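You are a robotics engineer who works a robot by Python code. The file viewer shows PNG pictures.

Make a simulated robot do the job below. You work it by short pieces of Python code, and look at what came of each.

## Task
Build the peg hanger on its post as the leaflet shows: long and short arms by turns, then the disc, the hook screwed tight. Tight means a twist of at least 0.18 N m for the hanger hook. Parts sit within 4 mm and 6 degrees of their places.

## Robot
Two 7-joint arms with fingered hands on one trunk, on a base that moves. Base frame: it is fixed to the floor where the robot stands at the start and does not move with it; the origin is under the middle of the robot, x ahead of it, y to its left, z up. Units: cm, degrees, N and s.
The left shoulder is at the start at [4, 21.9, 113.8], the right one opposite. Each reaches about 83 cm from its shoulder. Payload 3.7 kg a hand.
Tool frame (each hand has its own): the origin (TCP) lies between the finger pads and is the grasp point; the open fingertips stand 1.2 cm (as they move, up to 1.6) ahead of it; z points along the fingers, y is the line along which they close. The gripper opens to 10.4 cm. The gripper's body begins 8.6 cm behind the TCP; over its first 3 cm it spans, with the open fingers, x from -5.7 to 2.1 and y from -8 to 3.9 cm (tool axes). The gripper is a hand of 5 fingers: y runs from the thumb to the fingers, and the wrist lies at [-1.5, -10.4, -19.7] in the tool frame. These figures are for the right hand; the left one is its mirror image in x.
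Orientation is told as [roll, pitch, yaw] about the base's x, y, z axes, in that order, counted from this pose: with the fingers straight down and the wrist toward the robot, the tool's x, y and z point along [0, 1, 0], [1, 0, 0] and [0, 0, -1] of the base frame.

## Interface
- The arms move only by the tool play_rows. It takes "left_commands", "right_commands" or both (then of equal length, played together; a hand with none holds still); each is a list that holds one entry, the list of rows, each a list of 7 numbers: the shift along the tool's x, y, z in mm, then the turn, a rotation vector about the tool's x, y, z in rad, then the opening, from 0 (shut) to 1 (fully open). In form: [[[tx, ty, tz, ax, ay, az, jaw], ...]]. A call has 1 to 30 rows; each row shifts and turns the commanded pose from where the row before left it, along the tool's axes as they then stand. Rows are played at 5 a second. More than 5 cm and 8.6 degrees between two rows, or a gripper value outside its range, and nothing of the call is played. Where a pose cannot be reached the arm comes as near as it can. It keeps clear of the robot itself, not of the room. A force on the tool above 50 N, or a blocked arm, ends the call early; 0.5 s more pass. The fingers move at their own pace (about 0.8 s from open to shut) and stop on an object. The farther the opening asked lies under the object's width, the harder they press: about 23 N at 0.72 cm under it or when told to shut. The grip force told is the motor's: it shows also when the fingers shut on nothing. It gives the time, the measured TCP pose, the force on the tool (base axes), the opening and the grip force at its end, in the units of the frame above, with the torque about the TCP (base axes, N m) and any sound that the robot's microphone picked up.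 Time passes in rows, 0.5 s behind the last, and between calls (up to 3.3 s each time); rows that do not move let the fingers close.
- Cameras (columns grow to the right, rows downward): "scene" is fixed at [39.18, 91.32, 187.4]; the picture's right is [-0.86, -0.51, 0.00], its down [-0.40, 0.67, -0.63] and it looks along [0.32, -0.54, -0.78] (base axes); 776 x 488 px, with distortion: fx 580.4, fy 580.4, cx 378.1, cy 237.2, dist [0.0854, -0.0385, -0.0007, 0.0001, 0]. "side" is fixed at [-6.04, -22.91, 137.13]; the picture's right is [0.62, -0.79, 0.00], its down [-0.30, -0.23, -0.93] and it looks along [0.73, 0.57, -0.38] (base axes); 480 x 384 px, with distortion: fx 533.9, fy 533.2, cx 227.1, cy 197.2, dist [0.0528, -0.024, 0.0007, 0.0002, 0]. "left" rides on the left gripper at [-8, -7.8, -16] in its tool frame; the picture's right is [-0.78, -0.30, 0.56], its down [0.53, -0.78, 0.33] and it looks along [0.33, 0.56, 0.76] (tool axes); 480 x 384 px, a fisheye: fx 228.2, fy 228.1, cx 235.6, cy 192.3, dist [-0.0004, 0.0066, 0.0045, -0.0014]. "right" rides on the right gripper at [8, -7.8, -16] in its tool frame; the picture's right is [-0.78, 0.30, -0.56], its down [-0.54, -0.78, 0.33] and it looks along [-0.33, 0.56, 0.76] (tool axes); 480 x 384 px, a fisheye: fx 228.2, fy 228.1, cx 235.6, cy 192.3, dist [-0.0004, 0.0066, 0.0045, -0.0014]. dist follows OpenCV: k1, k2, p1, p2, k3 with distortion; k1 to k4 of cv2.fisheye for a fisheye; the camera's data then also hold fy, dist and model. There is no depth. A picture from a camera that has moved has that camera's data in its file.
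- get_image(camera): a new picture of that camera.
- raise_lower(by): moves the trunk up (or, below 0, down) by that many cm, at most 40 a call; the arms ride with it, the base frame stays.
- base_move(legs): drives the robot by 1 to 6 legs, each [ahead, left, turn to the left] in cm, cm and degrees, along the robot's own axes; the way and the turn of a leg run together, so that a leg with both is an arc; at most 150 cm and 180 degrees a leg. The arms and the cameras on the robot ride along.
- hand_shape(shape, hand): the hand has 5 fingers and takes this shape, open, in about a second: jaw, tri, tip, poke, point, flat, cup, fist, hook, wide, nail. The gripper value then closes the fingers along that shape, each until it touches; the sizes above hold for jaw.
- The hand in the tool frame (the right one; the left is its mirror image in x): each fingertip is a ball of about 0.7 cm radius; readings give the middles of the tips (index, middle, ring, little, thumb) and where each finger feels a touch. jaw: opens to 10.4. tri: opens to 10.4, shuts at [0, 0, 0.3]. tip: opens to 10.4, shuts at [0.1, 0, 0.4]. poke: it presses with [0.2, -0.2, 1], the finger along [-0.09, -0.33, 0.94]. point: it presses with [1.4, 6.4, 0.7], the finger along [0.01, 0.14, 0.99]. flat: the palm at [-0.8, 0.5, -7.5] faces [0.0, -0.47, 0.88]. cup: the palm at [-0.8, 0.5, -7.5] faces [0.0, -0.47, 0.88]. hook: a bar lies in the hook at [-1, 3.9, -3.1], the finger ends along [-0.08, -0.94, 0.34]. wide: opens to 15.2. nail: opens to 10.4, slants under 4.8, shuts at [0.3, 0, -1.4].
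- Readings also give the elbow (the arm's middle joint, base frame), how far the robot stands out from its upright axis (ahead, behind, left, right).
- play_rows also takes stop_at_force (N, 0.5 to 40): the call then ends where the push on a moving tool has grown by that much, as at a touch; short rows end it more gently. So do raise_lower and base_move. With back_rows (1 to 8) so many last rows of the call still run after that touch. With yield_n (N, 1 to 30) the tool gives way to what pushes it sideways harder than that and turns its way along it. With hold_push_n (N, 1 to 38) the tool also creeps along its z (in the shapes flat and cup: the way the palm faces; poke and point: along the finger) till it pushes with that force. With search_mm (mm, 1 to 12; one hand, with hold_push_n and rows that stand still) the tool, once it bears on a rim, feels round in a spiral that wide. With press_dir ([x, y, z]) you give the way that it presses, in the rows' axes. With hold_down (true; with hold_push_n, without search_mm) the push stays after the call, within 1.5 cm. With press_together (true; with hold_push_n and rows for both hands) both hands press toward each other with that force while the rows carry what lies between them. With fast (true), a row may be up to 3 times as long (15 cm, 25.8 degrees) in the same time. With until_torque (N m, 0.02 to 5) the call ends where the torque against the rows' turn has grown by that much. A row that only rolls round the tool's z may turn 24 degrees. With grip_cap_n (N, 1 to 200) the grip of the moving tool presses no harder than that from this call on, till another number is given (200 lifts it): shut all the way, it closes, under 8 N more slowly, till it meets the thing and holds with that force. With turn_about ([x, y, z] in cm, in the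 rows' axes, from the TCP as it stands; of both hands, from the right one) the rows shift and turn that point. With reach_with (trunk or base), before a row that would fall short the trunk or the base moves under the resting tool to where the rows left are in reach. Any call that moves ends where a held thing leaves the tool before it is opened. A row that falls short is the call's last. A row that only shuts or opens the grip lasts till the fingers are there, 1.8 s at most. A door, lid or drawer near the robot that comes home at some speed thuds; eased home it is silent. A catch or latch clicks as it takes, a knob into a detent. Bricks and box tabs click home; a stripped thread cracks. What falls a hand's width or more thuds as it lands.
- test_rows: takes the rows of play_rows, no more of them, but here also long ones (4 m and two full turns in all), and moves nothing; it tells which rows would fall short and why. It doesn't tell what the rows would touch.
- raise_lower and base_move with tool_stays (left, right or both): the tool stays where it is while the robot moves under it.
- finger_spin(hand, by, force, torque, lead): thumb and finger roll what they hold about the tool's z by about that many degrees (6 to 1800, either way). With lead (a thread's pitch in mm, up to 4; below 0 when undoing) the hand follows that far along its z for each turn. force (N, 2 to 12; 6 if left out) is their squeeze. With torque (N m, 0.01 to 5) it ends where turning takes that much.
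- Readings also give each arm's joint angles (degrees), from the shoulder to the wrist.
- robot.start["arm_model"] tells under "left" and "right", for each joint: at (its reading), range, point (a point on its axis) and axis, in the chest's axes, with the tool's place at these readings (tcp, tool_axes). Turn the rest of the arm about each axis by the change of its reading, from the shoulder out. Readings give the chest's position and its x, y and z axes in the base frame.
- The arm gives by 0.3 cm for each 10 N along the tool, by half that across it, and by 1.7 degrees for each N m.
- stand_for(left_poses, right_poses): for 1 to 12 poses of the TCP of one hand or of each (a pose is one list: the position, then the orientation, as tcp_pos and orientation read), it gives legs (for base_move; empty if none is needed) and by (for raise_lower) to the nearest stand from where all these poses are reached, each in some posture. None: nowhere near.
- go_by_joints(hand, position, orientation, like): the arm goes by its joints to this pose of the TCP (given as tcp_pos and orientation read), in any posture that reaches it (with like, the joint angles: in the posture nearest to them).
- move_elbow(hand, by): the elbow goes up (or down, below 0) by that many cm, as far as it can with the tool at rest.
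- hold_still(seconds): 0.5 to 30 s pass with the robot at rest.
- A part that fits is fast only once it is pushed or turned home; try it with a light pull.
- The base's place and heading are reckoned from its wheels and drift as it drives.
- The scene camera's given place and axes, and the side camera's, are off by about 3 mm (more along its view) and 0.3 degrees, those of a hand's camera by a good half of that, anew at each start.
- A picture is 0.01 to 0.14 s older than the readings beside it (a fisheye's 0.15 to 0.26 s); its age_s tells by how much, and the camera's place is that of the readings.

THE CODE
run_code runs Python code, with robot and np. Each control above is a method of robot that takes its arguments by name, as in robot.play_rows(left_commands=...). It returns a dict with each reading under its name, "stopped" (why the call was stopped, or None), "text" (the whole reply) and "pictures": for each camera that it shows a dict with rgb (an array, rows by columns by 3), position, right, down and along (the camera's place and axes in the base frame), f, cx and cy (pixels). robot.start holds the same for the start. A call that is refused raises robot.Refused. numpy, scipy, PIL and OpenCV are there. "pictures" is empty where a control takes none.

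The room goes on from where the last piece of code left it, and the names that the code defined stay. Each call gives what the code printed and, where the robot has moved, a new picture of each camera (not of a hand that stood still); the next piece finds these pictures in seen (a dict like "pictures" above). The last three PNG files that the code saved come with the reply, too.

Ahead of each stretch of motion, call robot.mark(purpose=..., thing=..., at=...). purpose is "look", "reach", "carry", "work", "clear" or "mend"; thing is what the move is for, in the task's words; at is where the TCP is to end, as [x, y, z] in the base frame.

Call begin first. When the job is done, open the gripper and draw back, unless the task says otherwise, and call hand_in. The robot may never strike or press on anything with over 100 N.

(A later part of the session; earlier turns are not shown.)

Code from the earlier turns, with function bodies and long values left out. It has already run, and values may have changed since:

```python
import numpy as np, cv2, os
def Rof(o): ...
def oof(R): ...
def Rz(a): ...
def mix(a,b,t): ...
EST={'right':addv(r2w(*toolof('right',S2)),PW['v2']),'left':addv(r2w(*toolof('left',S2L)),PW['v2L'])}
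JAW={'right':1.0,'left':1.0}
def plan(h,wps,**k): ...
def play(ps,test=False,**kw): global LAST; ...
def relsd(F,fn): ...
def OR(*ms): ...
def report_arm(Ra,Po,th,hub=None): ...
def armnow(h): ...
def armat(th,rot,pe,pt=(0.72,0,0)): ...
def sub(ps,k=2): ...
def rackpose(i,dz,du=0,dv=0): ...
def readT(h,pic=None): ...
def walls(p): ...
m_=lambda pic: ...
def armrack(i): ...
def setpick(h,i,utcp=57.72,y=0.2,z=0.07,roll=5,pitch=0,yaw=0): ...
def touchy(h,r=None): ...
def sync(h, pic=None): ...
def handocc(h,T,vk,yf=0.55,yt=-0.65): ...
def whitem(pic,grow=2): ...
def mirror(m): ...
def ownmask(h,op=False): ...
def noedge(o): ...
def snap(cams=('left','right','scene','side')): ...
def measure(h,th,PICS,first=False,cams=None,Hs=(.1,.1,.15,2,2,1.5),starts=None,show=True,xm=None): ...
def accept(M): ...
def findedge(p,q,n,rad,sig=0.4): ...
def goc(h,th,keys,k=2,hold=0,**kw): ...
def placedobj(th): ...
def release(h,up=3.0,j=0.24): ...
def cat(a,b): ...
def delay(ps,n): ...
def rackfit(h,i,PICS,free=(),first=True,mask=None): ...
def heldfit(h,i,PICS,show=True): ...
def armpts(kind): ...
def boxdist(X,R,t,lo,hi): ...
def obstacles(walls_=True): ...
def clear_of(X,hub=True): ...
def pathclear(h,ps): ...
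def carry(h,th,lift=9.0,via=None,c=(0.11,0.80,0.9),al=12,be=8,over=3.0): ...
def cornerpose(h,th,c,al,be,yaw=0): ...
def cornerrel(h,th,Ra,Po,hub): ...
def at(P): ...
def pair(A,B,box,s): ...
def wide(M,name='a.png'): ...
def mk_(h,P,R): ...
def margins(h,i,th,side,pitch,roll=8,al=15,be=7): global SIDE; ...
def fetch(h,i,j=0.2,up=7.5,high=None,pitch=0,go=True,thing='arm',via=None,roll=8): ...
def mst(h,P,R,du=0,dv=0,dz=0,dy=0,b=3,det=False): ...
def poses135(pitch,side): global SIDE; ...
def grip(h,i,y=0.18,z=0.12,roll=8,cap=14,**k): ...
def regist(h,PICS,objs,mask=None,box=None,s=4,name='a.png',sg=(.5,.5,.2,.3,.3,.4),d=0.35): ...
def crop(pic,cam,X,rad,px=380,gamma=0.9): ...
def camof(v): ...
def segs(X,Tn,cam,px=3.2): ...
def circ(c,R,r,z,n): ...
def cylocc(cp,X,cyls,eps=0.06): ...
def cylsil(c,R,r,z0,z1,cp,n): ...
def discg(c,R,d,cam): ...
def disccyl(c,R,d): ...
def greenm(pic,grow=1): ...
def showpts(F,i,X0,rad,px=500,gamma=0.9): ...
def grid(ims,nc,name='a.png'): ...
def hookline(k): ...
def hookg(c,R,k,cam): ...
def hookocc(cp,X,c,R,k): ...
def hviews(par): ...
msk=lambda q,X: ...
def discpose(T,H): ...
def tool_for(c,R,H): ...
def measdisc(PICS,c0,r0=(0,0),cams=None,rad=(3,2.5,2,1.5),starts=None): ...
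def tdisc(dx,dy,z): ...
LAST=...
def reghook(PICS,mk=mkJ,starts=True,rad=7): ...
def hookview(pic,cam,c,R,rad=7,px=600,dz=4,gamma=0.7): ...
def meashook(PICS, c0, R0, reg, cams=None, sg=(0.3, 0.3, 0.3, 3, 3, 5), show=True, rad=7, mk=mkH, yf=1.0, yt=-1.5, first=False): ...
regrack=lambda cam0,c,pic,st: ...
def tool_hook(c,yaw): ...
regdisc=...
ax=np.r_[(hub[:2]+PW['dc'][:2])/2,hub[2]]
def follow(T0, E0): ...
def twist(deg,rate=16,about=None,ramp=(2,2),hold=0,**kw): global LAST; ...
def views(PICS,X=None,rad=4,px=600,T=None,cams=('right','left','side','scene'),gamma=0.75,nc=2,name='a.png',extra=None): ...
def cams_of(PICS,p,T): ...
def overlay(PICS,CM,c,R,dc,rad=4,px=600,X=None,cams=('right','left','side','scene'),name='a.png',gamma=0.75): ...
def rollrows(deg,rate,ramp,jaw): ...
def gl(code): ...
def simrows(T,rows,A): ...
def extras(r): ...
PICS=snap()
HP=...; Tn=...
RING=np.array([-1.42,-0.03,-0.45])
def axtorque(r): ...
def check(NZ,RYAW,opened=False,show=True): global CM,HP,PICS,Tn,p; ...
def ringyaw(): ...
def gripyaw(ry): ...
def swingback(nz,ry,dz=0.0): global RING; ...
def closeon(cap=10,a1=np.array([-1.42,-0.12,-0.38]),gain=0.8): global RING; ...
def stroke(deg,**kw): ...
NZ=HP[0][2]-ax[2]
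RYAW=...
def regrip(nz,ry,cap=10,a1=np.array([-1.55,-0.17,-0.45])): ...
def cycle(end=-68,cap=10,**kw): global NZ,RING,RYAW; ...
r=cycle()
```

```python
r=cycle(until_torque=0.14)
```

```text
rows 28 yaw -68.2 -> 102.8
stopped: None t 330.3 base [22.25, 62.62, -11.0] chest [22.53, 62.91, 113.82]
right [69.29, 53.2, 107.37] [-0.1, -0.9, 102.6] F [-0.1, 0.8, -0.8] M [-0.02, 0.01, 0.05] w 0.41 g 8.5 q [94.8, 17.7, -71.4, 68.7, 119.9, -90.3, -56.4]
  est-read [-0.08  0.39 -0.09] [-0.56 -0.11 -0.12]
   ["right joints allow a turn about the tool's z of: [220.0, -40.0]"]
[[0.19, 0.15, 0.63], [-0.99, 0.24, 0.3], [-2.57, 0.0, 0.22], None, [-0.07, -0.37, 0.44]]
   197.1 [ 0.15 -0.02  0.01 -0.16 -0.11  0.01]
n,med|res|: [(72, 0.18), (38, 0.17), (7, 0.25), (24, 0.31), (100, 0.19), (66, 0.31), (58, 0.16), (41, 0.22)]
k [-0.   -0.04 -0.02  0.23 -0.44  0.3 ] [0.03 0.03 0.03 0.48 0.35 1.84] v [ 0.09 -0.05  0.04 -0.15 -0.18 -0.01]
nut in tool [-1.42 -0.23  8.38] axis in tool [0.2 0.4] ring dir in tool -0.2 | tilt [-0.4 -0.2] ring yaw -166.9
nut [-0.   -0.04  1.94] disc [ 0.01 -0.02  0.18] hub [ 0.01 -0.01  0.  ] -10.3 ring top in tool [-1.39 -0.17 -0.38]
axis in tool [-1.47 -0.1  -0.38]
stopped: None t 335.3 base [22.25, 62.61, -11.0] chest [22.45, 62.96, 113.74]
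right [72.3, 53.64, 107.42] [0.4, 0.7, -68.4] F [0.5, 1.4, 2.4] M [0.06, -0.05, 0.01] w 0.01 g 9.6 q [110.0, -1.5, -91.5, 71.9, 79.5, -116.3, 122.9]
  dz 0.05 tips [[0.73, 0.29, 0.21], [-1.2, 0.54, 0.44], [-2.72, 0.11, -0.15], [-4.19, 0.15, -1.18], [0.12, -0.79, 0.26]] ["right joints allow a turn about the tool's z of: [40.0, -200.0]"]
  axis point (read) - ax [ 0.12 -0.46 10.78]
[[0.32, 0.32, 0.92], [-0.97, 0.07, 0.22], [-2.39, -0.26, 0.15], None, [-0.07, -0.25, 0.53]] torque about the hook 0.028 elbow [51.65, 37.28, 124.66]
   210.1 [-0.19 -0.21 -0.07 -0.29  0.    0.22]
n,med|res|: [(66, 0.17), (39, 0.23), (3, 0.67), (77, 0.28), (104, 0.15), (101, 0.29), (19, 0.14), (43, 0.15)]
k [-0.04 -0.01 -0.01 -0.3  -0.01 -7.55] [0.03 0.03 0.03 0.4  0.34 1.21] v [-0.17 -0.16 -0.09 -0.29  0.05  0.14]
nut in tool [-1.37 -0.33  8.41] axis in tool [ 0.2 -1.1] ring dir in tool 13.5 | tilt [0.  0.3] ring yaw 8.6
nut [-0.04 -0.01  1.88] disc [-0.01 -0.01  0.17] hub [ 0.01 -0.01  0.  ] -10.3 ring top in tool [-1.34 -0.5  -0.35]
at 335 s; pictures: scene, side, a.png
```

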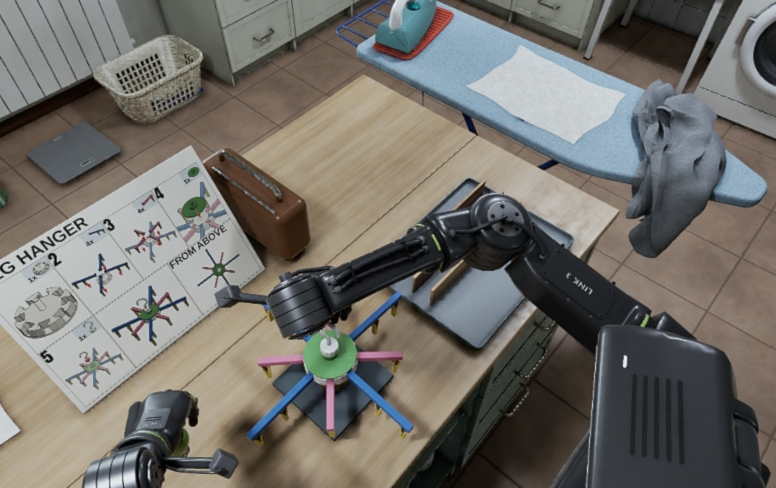

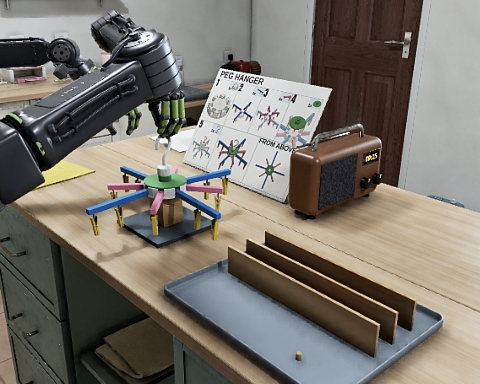

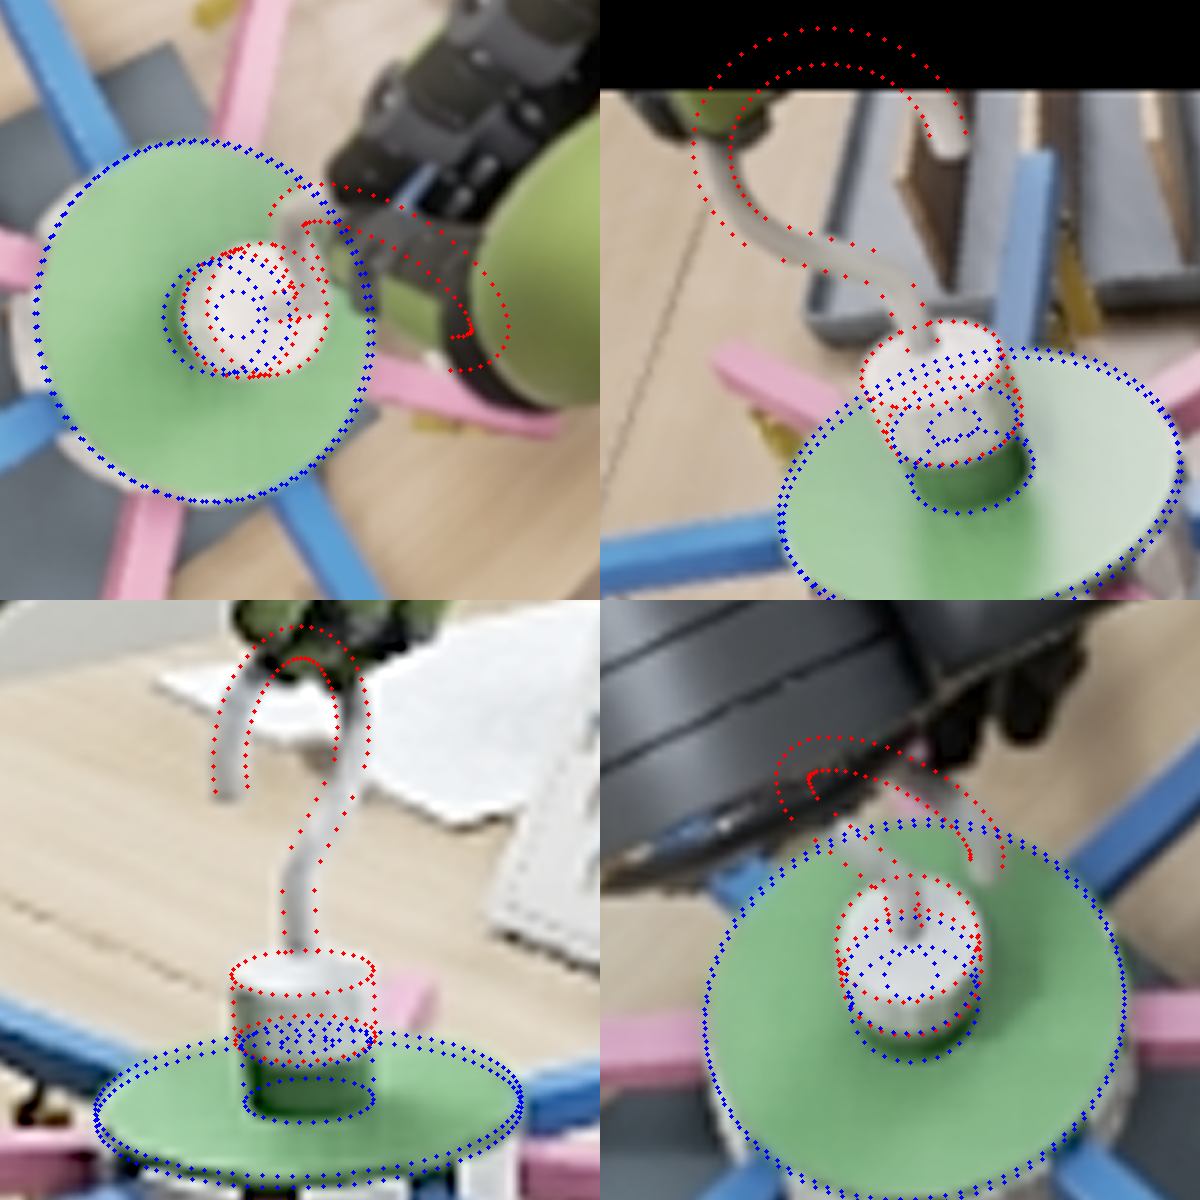

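```python
r=cycle(until_torque=0.14)
```

```text
rows 28 yaw -68.0 -> 97.6
stopped: None t 343.6 base [22.25, 62.62, -11.0] chest [22.37, 62.8, 113.59]
right [69.02, 53.4, 106.98] [-0.1, 0.3, 97.0] F [-0.9, -0.8, 0.3] M [-0.01, 0.0, 0.02] w 0.32 g 7.7 q [94.8, 19.1, -71.5, 72.7, 117.2, -87.2, -49.5]
  est-read [0.18 0.33 0.21] [-0.12  0.14  0.24]
   ["right joints allow a turn about the tool's z of: [210.0, -50.0]"]
[[0.28, 0.22, 0.58], [-1.02, 0.21, 0.16], [-2.72, 0.1, 0.1], None, [-0.07, -0.38, 0.38]]
   196.7 [-0.04  0.05 -0.25 -0.1  -0.12  0.1 ]
n,med|res|: [(78, 0.27), (36, 0.25), (8, 0.14), (22, 0.2), (100, 0.14), (69, 0.3), (50, 0.16), (42, 0.25)]
k [ 0.   -0.02 -0.02  0.15 -0.68  1.35] [0.03 0.03 0.03 0.43 0.37 1.77] v [-0.09  0.08 -0.19 -0.19 -0.19  0.07]
nut in tool [-1.59 -0.2   8.15] axis in tool [ 0.5 -0.6] ring dir in tool 178.6 | tilt [-0.7 -0.2] ring yaw 8.9
nut [ 0.   -0.02  1.86] disc [0.   0.01 0.18] hub [ 0.01 -0.01  0.  ] -10.3 ring top in tool [-1.52 -0.29 -0.61]
axis in tool [-1.63 -0.26 -0.61]
stopped: None t 348.4 base [22.25, 62.61, -11.0] chest [22.57, 62.98, 113.69]
right [72.21, 53.73, 107.04] [-0.2, -0.5, -68.3] F [1.7, 1.4, 0.4] M [-0.01, -0.04, 0.09] w 0.09 g 10.3 q [110.2, -2.1, -92.4, 71.8, 79.2, -116.5, 122.8]
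  dz 0.06 tips [[0.65, 0.42, 0.37], [-1.07, 0.7, 0.42], [-2.81, 0.34, -0.02], [-4.37, 0.42, -1.25], [-0.01, -0.9, 0.2]] ["right joints allow a turn about the tool's z of: [40.0, -200.0]"]
  axis point (read) - ax [-0.07 -0.33 10.52]
[[0.32, 0.18, 0.65], [-0.98, 0.16, 0.16], [-2.58, -0.1, -0.02], None, [-0.25, -0.34, 0.43]] torque about the hook 0.106 elbow [51.57, 38.0, 124.31]
   188.9 [-0.09 -0.28 -0.08 -0.4  -0.09  0.06]
n,med|res|: [(73, 0.21), (36, 0.15), (2, 0.28), (73, 0.28), (102, 0.18), (112, 0.33), (12, 0.39), (35, 0.22)]
k [-0.07 -0.04  0.03  0.38 -0.58 -3.86] [0.03 0.03 0.03 0.4  0.37 1.32] v [-0.09 -0.23 -0.07 -0.39 -0.11  0.04]
nut in tool [-1.43 -0.49  8.15] axis in tool [-1.   0.8] ring dir in tool -171.5 | tilt [-0.6 -0.4] ring yaw -166.2
nut [-0.07 -0.04  1.83] disc [-0.02 -0.02  0.19] hub [ 0.01 -0.01  0.  ] -10.3 ring top in tool [-1.59 -0.37 -0.61]
at 348 s; pictures: scene, side, a.png
```

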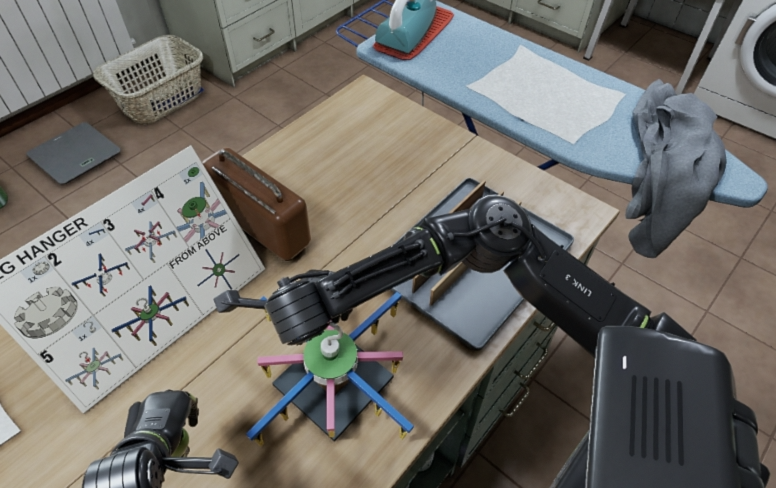

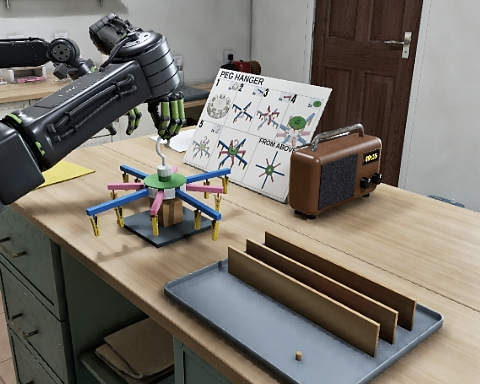

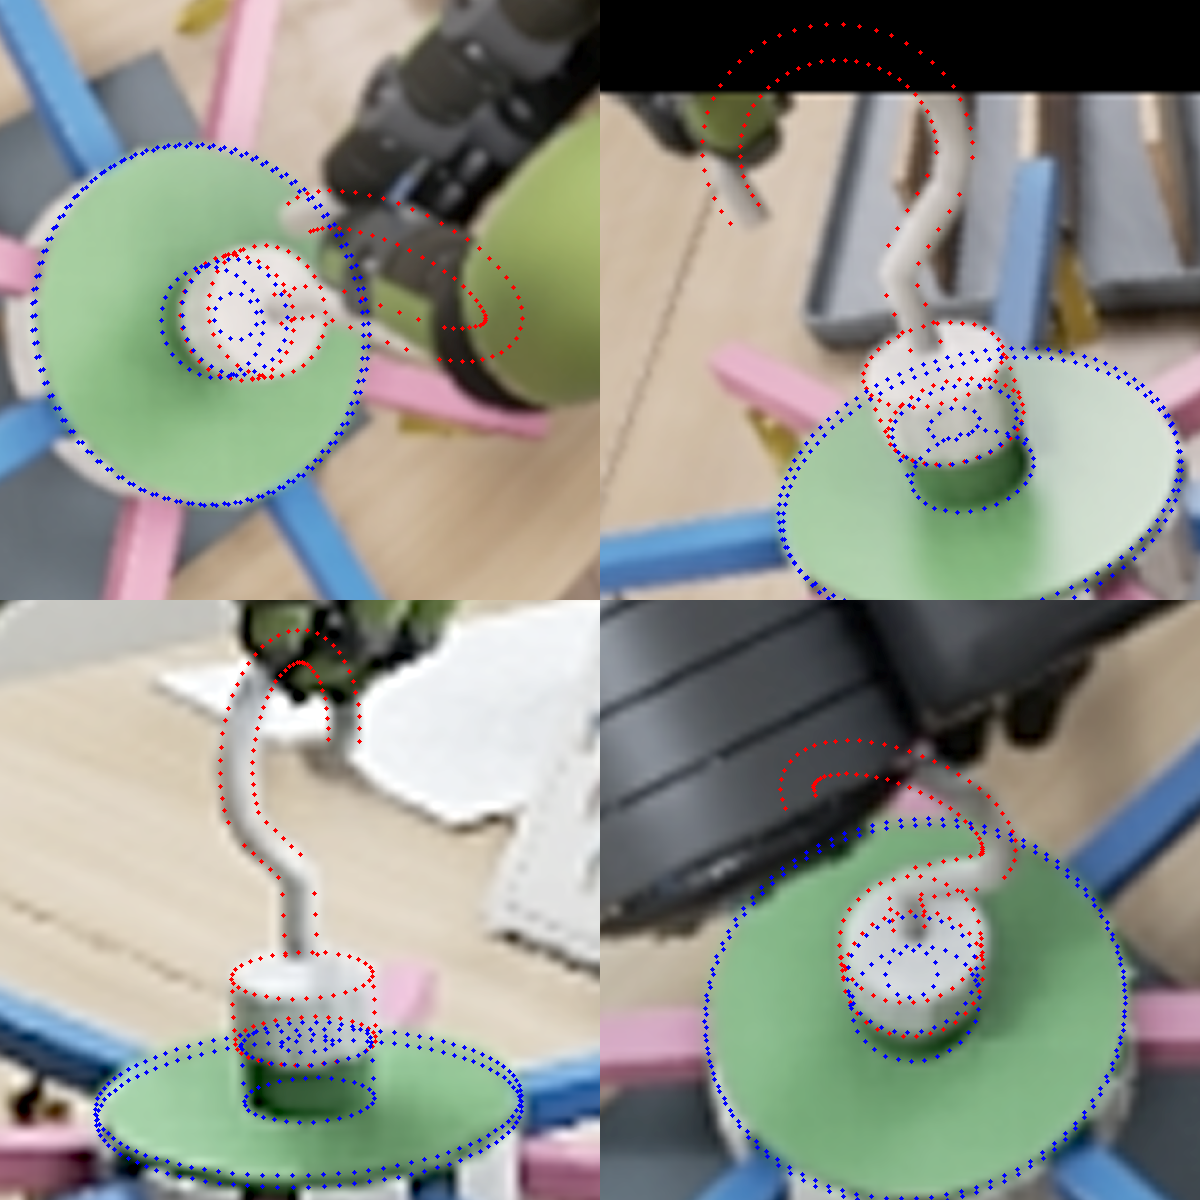

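```python
r=cycle(until_torque=0.14,cap=12,rate=7)
```

```text
rows 28 yaw -67.8 -> 102.8
stopped: None t 356.8 base [22.25, 62.61, -11.0] chest [22.53, 62.8, 113.63]
right [69.07, 53.38, 107.13] [-0.3, -0.6, 102.2] F [-0.5, -1.0, 0.6] M [-0.02, -0.01, 0.03] w 0.81 g 7.9 q [95.0, 18.2, -71.9, 70.0, 119.9, -89.3, -55.7]
  est-read [0.14 0.21 0.01] [-0.29  0.06  0.23]
   ["right joints allow a turn about the tool's z of: [220.0, -40.0]"]
[None, [-0.93, 0.34, 0.27], [-2.52, 0.09, 0.1], None, [-0.07, -0.08, 0.33]]
   203.3 [-0.05  0.05 -0.14 -0.03 -0.14  0.04]
n,med|res|: [(72, 0.23), (39, 0.33), (9, 0.16), (30, 0.26), (90, 0.15), (75, 0.28), (46, 0.15), (41, 0.2)]
k [-0.    0.01 -0.05 -0.65 -0.51 -2.46] [0.03 0.03 0.03 0.52 0.4  2.23] v [-0.08  0.04 -0.16  0.01 -0.19  0.03]
nut in tool [-1.55 -0.28  8.2 ] axis in tool [-0.1  1.2] ring dir in tool 2.3 | tilt [-0.5  0.7] ring yaw -169.7
nut [-0.    0.01  1.78] disc [0.01 0.02 0.17] hub [ 0.01 -0.01  0.  ] -10.3 ring top in tool [-1.57 -0.09 -0.55]
axis in tool [-1.62 -0.22 -0.55]
stopped: None t 362.7 base [22.25, 62.61, -11.0] chest [22.56, 62.95, 113.55]
right [72.1, 53.85, 107.41] [0.8, 0.3, -68.4] F [1.4, 1.3, 1.8] M [0.05, -0.01, 0.05] w 0.07 g 12.1 q [110.3, -1.4, -91.6, 72.5, 79.5, -116.3, 123.5]
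  dz 0.28 tips [[0.56, 0.39, 0.29], [-1.14, 0.74, 0.47], [-2.83, 0.56, 0.01], [-4.33, 0.27, -1.21], [0.19, -0.39, 0.14]] ["right joints allow a turn about the tool's z of: [40.0, -200.0]"]
  axis point (read) - ax [-0.18 -0.23 10.84]
[None, [-1.02, 0.25, 0.51], [-2.63, -0.01, 0.15], None, [-0.03, -0.06, 0.43]] torque about the hook 0.065 elbow [51.51, 37.41, 124.65]
   191.6 [-0.06 -0.16 -0.06 -0.29  0.14  0.16]
n,med|res|: [(67, 0.16), (34, 0.15), (2, 0.72), (80, 0.36), (103, 0.19), (123, 0.33), (10, 0.43), (36, 0.38)]
k [-0.13 -0.05  0.08 -0.   -1.31  0.43] [0.03 0.03 0.03 0.42 0.35 1.17] v [-0.04 -0.12 -0.1  -0.32  0.16  0.1 ]
nut in tool [-1.54 -0.28  8.34] axis in tool [-0.8 -0.7] ring dir in tool 8.0 | tilt [-1.3 -0. ] ring yaw 14.1
nut [-0.13 -0.05  1.81] disc [-0.03 -0.03  0.19] hub [ 0.01 -0.01  0.  ] -10.3 ring top in tool [-1.67 -0.38 -0.42]
at 363 s; pictures: scene, side, a.png
```

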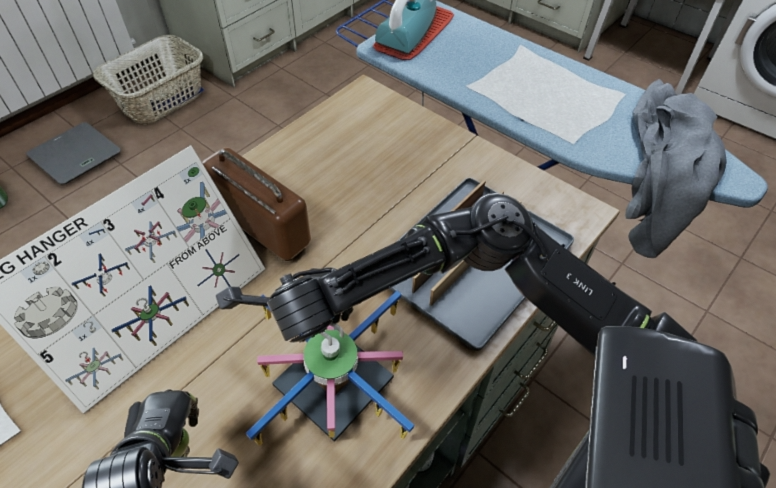

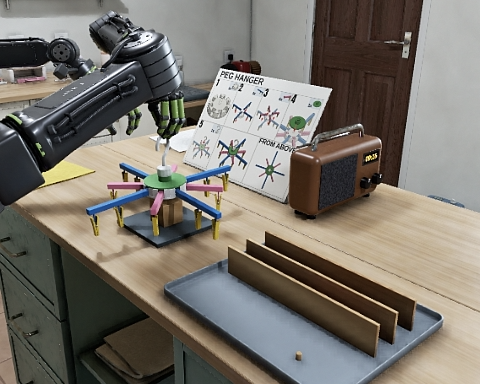

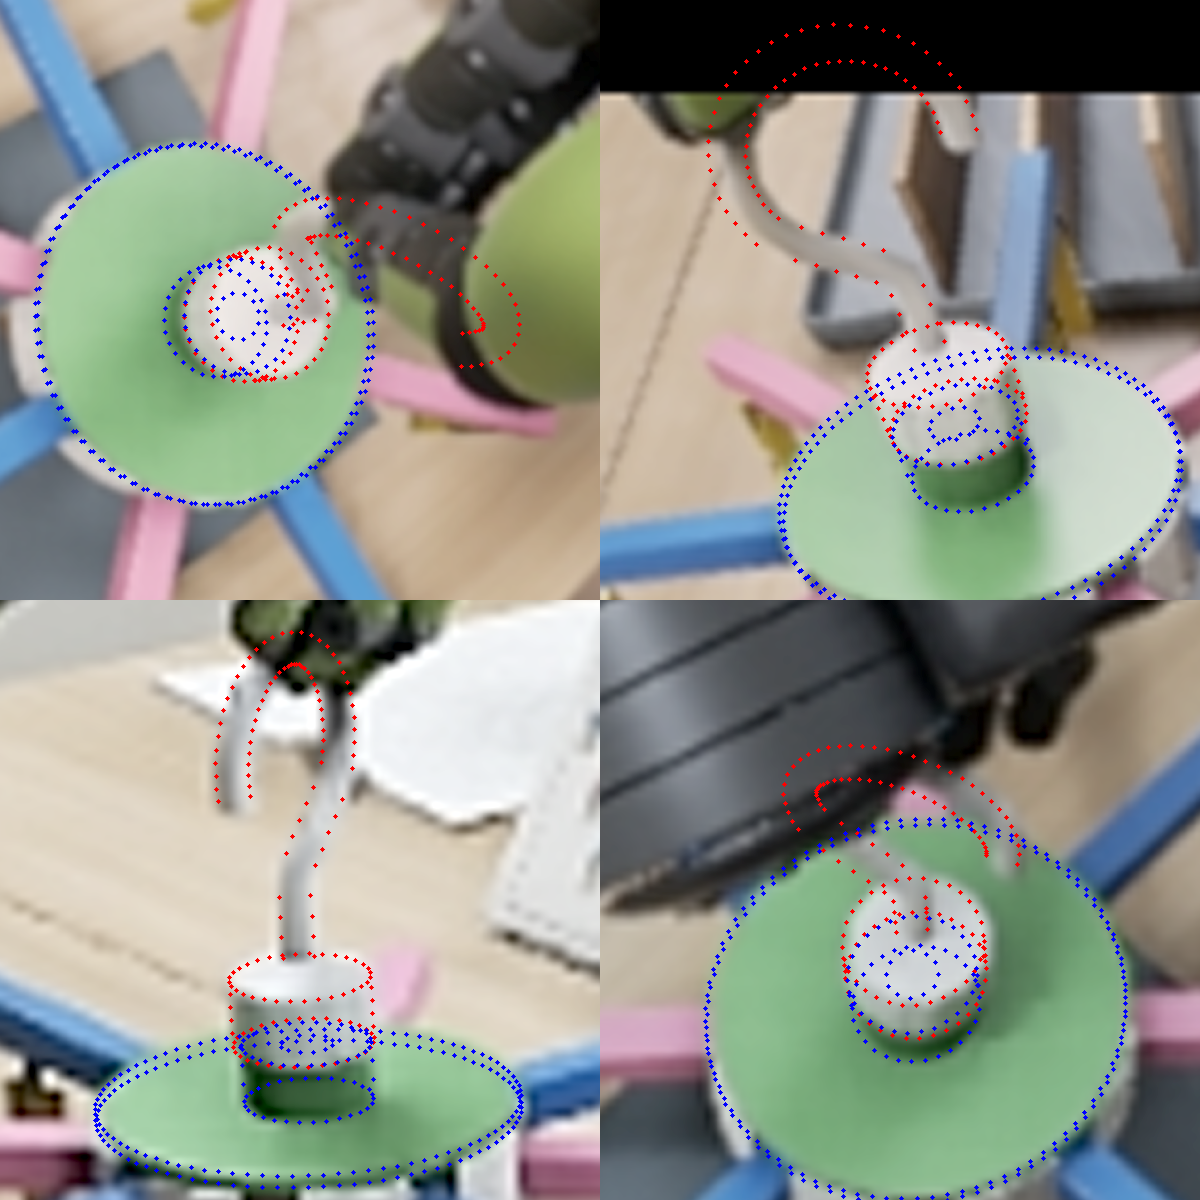

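```python
def cycle(end=-68,cap=10,nz=None,**kw):
    global NZ,RYAW,RING
    EST['right']=Tn; NZ=nz or HP[0][2]-ax[2]; RYAW=ringyaw()-1
    r=regrip(NZ,RYAW,cap,a1=np.array([-1.45,-0.17,-0.42]))
    if r['stopped']: return r
    check(NZ,RYAW,show=False)
    EST['right']=Tn; NZ=HP[0][2]-ax[2]; RYAW=ringyaw(); a=Tn[1].T@(ax+np.array([0,0,NZ+8.76])-Tn[0]); print('axis in tool',a.round(2))
    if np.linalg.norm(a-np.array([-1.42,-.3,-.35]))>0.5 or np.linalg.norm(r['right_contact_force'])>5: print('OFF'); return r
    RING=a+np.array([0,-.04,0]); ya=oof(EST['right'][1])[2]
    t=robot.test_rows(right_commands=[rollrows(ya-end,8.4,(2,2),0)],turn_about=[float(x) for x in RING])['text'].split('\n')[0]
    if 'every row' not in t: print(t); return r
    r=stroke(ya-end,**kw)
    dy=ya-oof(EST['right'][1])[2]; RYAW=RYAW-dy-(0 if r['stopped'] else 6)
    check(NZ-0.0625*dy/180,RYAW); return r
r=cycle(until_torque=0.14,cap=12,rate=7,nz=1.73)
```

```text
rows 28 yaw -67.9 -> 103.1
stopped: None t 371.1 base [22.25, 62.61, -11.0] chest [22.47, 62.83, 113.72]
right [69.27, 53.34, 107.12] [0.2, -0.3, 102.5] F [0.3, 0.2, 1.2] M [-0.02, 0.01, 0.06] w 0.24 g 6.9 q [94.3, 17.1, -70.4, 68.5, 118.6, -91.1, -55.7]
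  est-read [ 0.04  0.26 -0.04] [-0.38 -0.1   0.3 ]
   ["right joints allow a turn about the tool's z of: [220.0, -40.0]"]
[[0.18, 0.17, 0.69], [-1.07, 0.3, 0.31], [-2.56, 0.1, 0.32], None, [-0.22, -0.47, 0.48]]
   186.9 [-0.01  0.06  0.03  0.   -0.11 -0.01]
n,med|res|: [(74, 0.25), (43, 0.24), (8, 0.11), (32, 0.32), (93, 0.15), (67, 0.24), (53, 0.23), (34, 0.19)]
k [-0.01 -0.01 -0.03 -0.05 -0.52 -0.9 ] [0.03 0.03 0.03 0.49 0.4  1.91] v [-0.03  0.07  0.06 -0.03 -0.16 -0.02]
nut in tool [-1.47 -0.27  8.43] axis in tool [0.5 0.3] ring dir in tool -179.3 | tilt [-0.5  0.1] ring yaw 12.2
nut [-0.01 -0.01  1.7 ] disc [-0.01  0.02  0.15] hub [ 0.01 -0.01  0.  ] -10.3 ring top in tool [-1.38 -0.23 -0.33]
axis in tool [-1.47 -0.24 -0.33]
stopped: stopped in row 24 (right hand): the held thing left the tool; the commanded pose is now the measured one t 377.1 base [22.25, 62.61, -11.0] chest [22.47, 62.87, 113.71]
right [72.02, 54.3, 107.87] [0.2, -0.2, -41.6] F [0.6, 0.1, -0.5] M [0.04, 0.01, 0.0] w 0.02 g 7.9 q [110.1, 6.1, -88.7, 85.8, 73.7, -106.2, 104.4]
  dz 0.75 tips [[0.6, 0.31, 0.36], [-1.11, 0.39, 0.31], [-2.83, 0.56, 0.01], [-4.29, 0.29, -1.18], [-0.07, -0.47, 0.15]] ["right joints allow a turn about the tool's z of: [60.0, -170.0]", 'stopped in row 24 (right hand): the held thing left the tool; the commanded pose is now the measured one']
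  axis point (read) - ax [ 0.07 -0.37 11.19]
[None, [-1.2, 0.0, 0.71], None, None, None] torque about the hook -0.004 elbow [50.88, 33.21, 124.59]
   200.3 [-0.04 -0.31 -0.2  -0.04  0.08  0.  ]
n,med|res|: [(64, 0.19), (28, 0.34), (0, 0), (40, 0.29), (101, 0.19), (125, 0.18), (15, 0.6), (31, 0.25)]
k [-0.1  -0.03  0.07 -0.32 -0.56  1.79] [0.03 0.04 0.03 0.6  0.54 2.57] v [-0.02 -0.23 -0.23 -0.22  0.12 -0.02]
nut in tool [-1.36 -0.57  8.93] axis in tool [-0.3 -0.6] ring dir in tool 178.9 | tilt [-0.6  0.3] ring yaw -130.1
nut [-0.1  -0.03  1.73] disc [-0.02  0.03  0.16] hub [ 0.01 -0.01  0.  ] -10.3 ring top in tool [-1.41 -0.66  0.17]
at 377 s; pictures: scene, right, side, a.png
```

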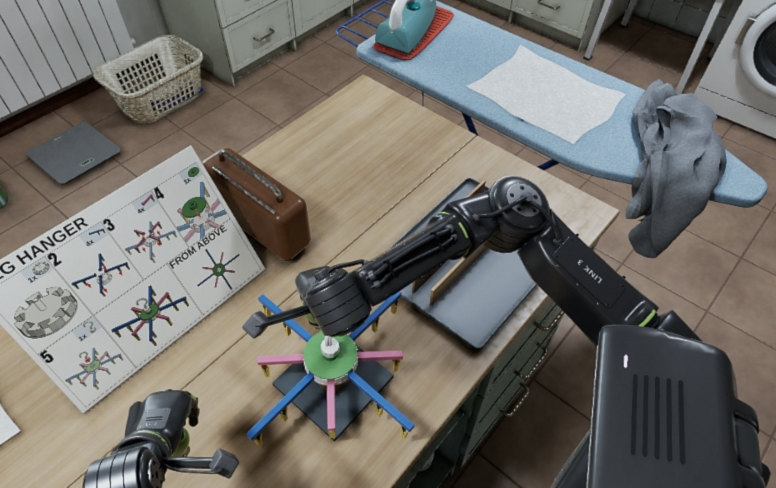

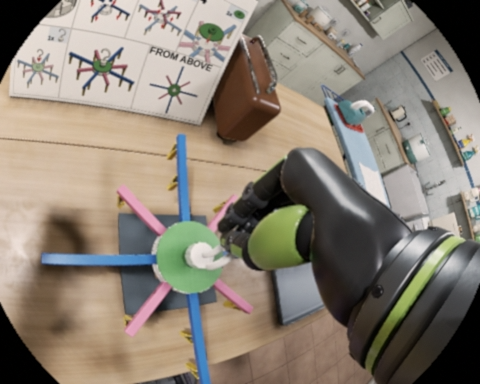

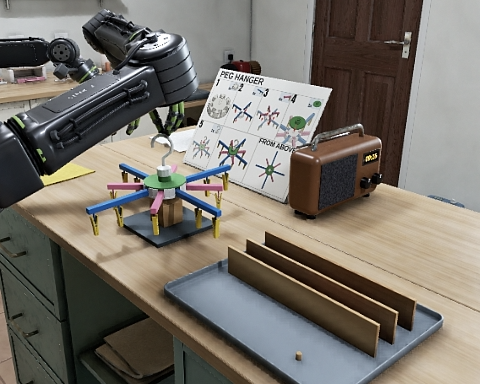

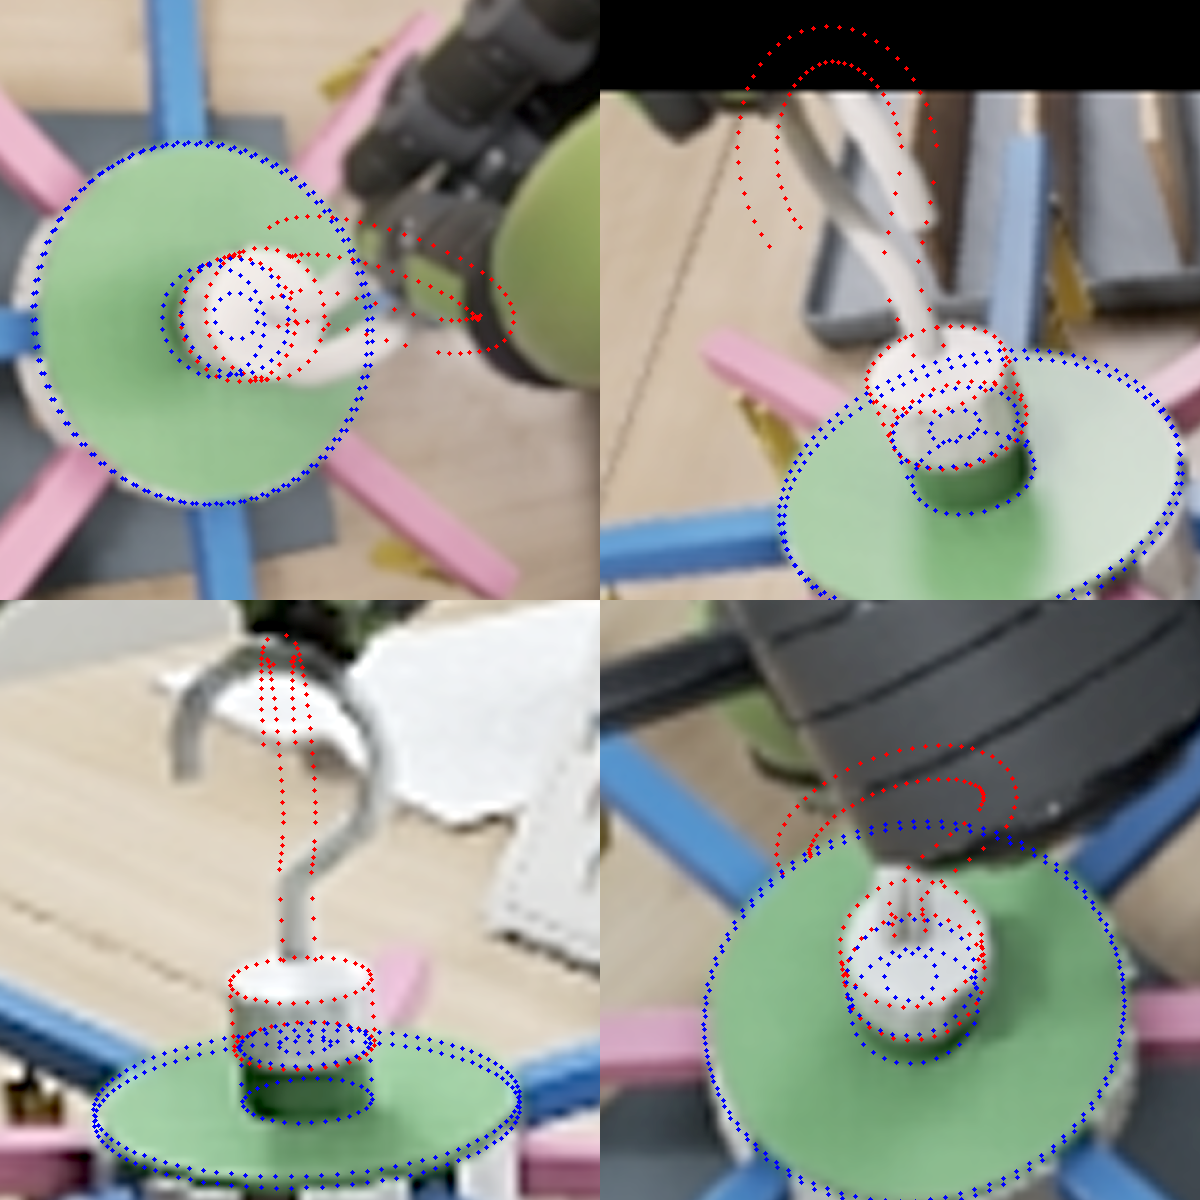

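```python
for ry in (-50,-60,-70):
    p,HP,Tn=meashook(PICS,ax+np.array([-.05,0,1.7]),Rz(ry),regdisc,sg=(.06,.06,.08,1,1,8),mk=ownmask('right',False),yf=.3,yt=-.6,show=False)
    print((HP[0]-ax).round(2),ringyaw())
p,HP,Tn=meashook(PICS,ax+np.array([-.05,0,1.7]),Rz(ringyaw()),regdisc,sg=(.06,.06,.08,1,1,8),mk=ownmask('right',False),yf=.3,yt=-.6,show=False)
CM=cams_of(PICS,p,EST['right']); overlay(PICS,CM,HP[0],HP[1],p['dc'],rad=7,X=ax+np.array([0,0,6.]))
print(Tn[1].T@(HP[0]+8.76*HP[1][:,2]-Tn[0]),oof(Tn[1]))
```

```text
200.0 [-0.04 -0.3  -0.21 -0.05  0.09  0.  ]
n,med|res|: [(79, 0.15), (46, 0.26), (0, 0), (43, 0.21), (100, 0.19), (125, 0.2), (16, 0.56), (32, 0.25)]
k [ -0.06  -0.03   0.03   0.03  -0.5  -12.55] [0.03 0.04 0.03 0.58 0.35 0.82] v [-0.06 -0.23 -0.2  -0.21  0.01  0.01]
nut in tool [-1.36 -0.56  8.96] axis in tool [-0.4 -0.2] ring dir in tool 111.4 | tilt [-0.5  0. ] ring yaw -62.6
[-0.11 -0.03  1.73] -62.55218116367715
   200.0 [-0.04 -0.3  -0.21 -0.05  0.08  0.  ]
n,med|res|: [(78, 0.15), (46, 0.27), (0, 0), (44, 0.2), (100, 0.19), (125, 0.2), (16, 0.56), (32, 0.25)]
k [-0.06 -0.03  0.03  0.01 -0.56 -2.78] [0.03 0.04 0.03 0.59 0.34 0.83] v [-0.06 -0.23 -0.21 -0.21  0.01  0.  ]
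nut in tool [-1.36 -0.55  8.95] axis in tool [-0.5 -0.3] ring dir in tool 111.6 | tilt [-0.6  0. ] ring yaw -62.8
[-0.11 -0.03  1.73] -62.78351737767777
   200.3 [-0.04 -0.3  -0.21 -0.06  0.08  0.  ]
n,med|res|: [(76, 0.16), (47, 0.29), (0, 0), (44, 0.21), (101, 0.17), (125, 0.2), (16, 0.56), (32, 0.25)]
k [-0.06 -0.03  0.03 -0.07 -0.67  6.81] [0.03 0.04 0.03 0.59 0.35 0.9 ] v [-0.07 -0.23 -0.21 -0.21  0.    0.  ]
nut in tool [-1.36 -0.55  8.95] axis in tool [-0.5 -0.4] ring dir in tool 112.0 | tilt [-0.7  0. ] ring yaw -63.2
[-0.11 -0.03  1.73] -63.19141113259303
   200.3 [-0.04 -0.3  -0.21 -0.06  0.08  0.  ]
n,med|res|: [(78, 0.15), (46, 0.27), (0, 0), (44, 0.21), (99, 0.17), (125, 0.2), (16, 0.56), (32, 0.25)]
k [-0.06 -0.03  0.03 -0.   -0.57  0.34] [0.03 0.04 0.03 0.59 0.34 0.84] v [-0.06 -0.23 -0.21 -0.21  0.01  0.  ]
nut in tool [-1.36 -0.55  8.95] axis in tool [-0.5 -0.3] ring dir in tool 111.7 | tilt [-0.6  0. ] ring yaw -62.9
[-1.43616871 -0.597295    0.19469026] [ -0.1118739   -0.15426804 -41.18416929]
at 377 s; pictures: a.png
```

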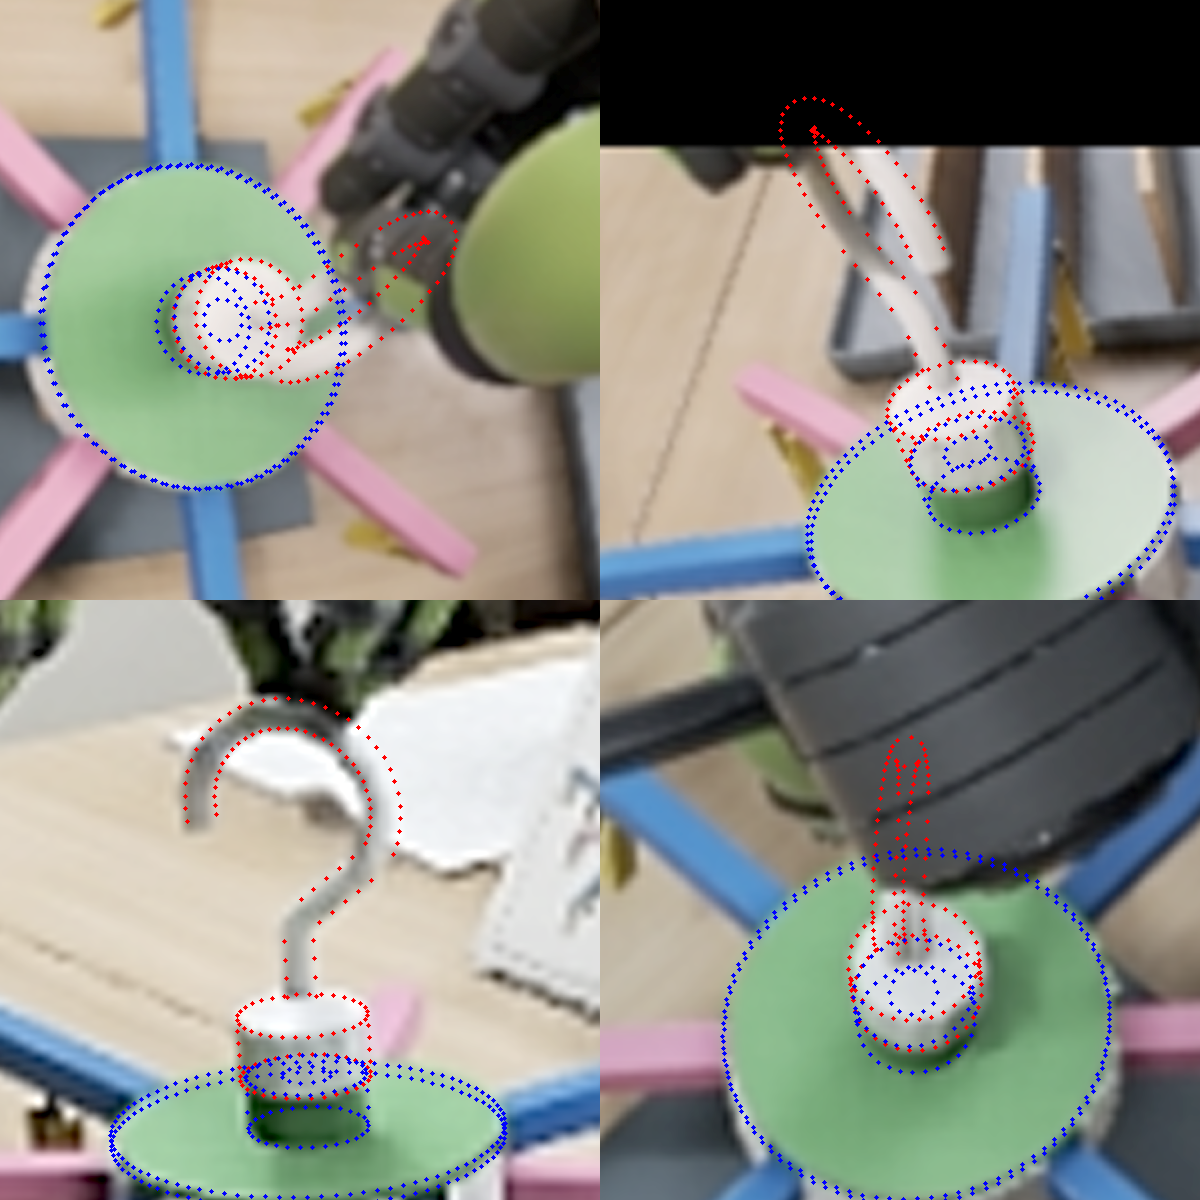

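```python
EST['right']=Tn; RYAW=ringyaw(); NZ=1.70
Pa,Ra=Tn; ya=oof(Ra)[2]; yb=RYAW+90+4
nb=ax+np.array([0,0,NZ]); a0=Ra.T@(nb-Pa); print(a0,ya,yb)
NUT=np.array([-0.26,-0.2,1.25])
def nutpose(yaw,a): Rk=Rof([0,0,yaw]); return nb-Rk@np.array(a),Rk
wps=[nutpose(ya,[a0[0],a0[1],a0[2]+0.7])+(0.45,0.3),
     nutpose(ya+25,[-0.8,-0.3,a0[2]+0.5])+(0.62,1.0),
     nutpose(yb-14,[-0.3,-0.2,6.0])+(0.62,1.5),
     nutpose(yb,[-0.26,-0.2,3.2])+(0.55,1.0),
     nutpose(yb,[-0.26,-0.2,1.6])+(0.44,)]
ps=plan('right',wps,v=1.6,w=8.2,ramp=2); ps.append(ps[-1])
for q in ps: print((q[1].T@(nb-q[0])).round(2),oof(q[1])[2].round(0),round(q[2],2))
play({'right':ps},test=True)
```

```text
[-1.26319365 -0.49051827  8.98066692] -41.18416929096614 31.14955751210178
[-1.26 -0.49  8.98] -41.0 0.0
[-1.26 -0.49  9.07] -41.0 0.06
[-1.26 -0.49  9.34] -41.0 0.23
[-1.16 -0.48  9.61] -37.0 0.45
[-1.   -0.44  9.59] -29.0 0.53
[-0.87 -0.38  9.45] -22.0 0.58
[-0.75 -0.34  9.1 ] -14.0 0.61
[-0.63 -0.32  8.46] -6.0 0.62
[-0.5  -0.31  7.66] 1.0 0.62
[-0.4  -0.27  6.83] 9.0 0.62
[-0.32 -0.23  5.85] 17.0 0.61
[-0.28 -0.2   4.59] 24.0 0.58
[-0.26 -0.2   3.09] 30.0 0.54
[-0.26 -0.2   1.97] 31.0 0.47
[-0.26 -0.2   1.6 ] 31.0 0.44
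[-0.26 -0.2   1.6 ] 31.0 0.44
15 rows; every row is in reach
at 377 s; pictures: scene, side
```

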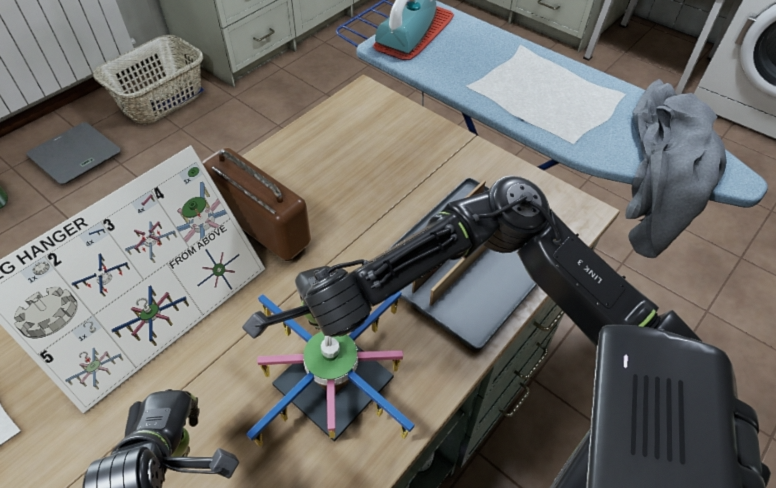

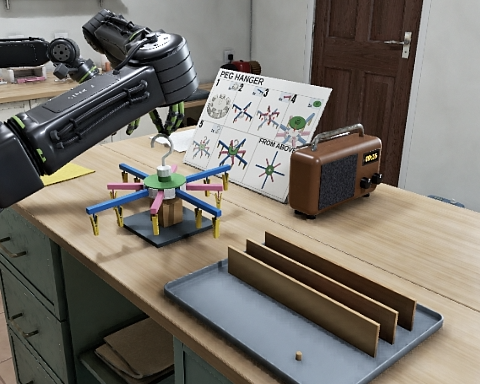

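```python
robot.mark(purpose='mend',thing='hanger hook',at=at(ps[-1][0]))
r=play({'right':ps},stop_at_force=7); sync('right')
PICS=snap()
p,HP,Tn=meashook(PICS,ax+np.array([0,0,1.7]),Rz(RYAW),regdisc,sg=(.06,.06,.08,1,1,4),yf=2.2,yt=-2.3,show=False)
print((HP[0]-ax).round(2),ringyaw(),'axis in tool',(Tn[1].T@(nb-Tn[0])).round(2),oof(Tn[1]).round(1))
CM=cams_of(PICS,p,EST['right']); overlay(PICS,CM,HP[0],HP[1],p['dc'],rad=7,X=ax+np.array([0,0,4.]))
```

```text
stopped: None t 382.3 base [22.25, 62.61, -11.0] chest [22.49, 62.78, 113.78]
right [70.8, 53.98, 100.46] [0.3, -0.3, 30.8] F [1.1, 0.5, 0.8] M [0.03, -0.01, 0.04] w 4.58 g 0.1 q [97.0, 28.1, -86.9, 102.2, 76.2, -63.7, 36.8]
  est-read [ 0.    0.1  -0.16] [-0.41  0.1   0.01]
   ["right joints allow a turn about the tool's z of: [160.0, -120.0]"]
   145.6 [ 0.14  0.    0.07 -0.17  0.2   0.09]
n,med|res|: [(74, 0.16), (34, 0.27), (27, 0.15), (5, 0.07), (80, 0.16), (71, 0.22), (25, 0.28), (27, 0.34)]
k [-0.03 -0.04 -0.01  0.13 -0.09 -1.15] [0.03 0.04 0.04 0.51 0.4  1.09] v [ 0.18  0.03 -0.07 -0.22 -0.    0.15]
nut in tool [-0.21 -0.41  1.54] axis in tool [-0. -0.] ring dir in tool -174.7 | tilt [-0.1 -0.1] ring yaw -64.0
[-0.03 -0.04  1.69] -63.999672701468945 axis in tool [-0.19 -0.37  1.53] [ 0.  -0.1 31.3]
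at 382 s; pictures: scene, right, side, a.png
```

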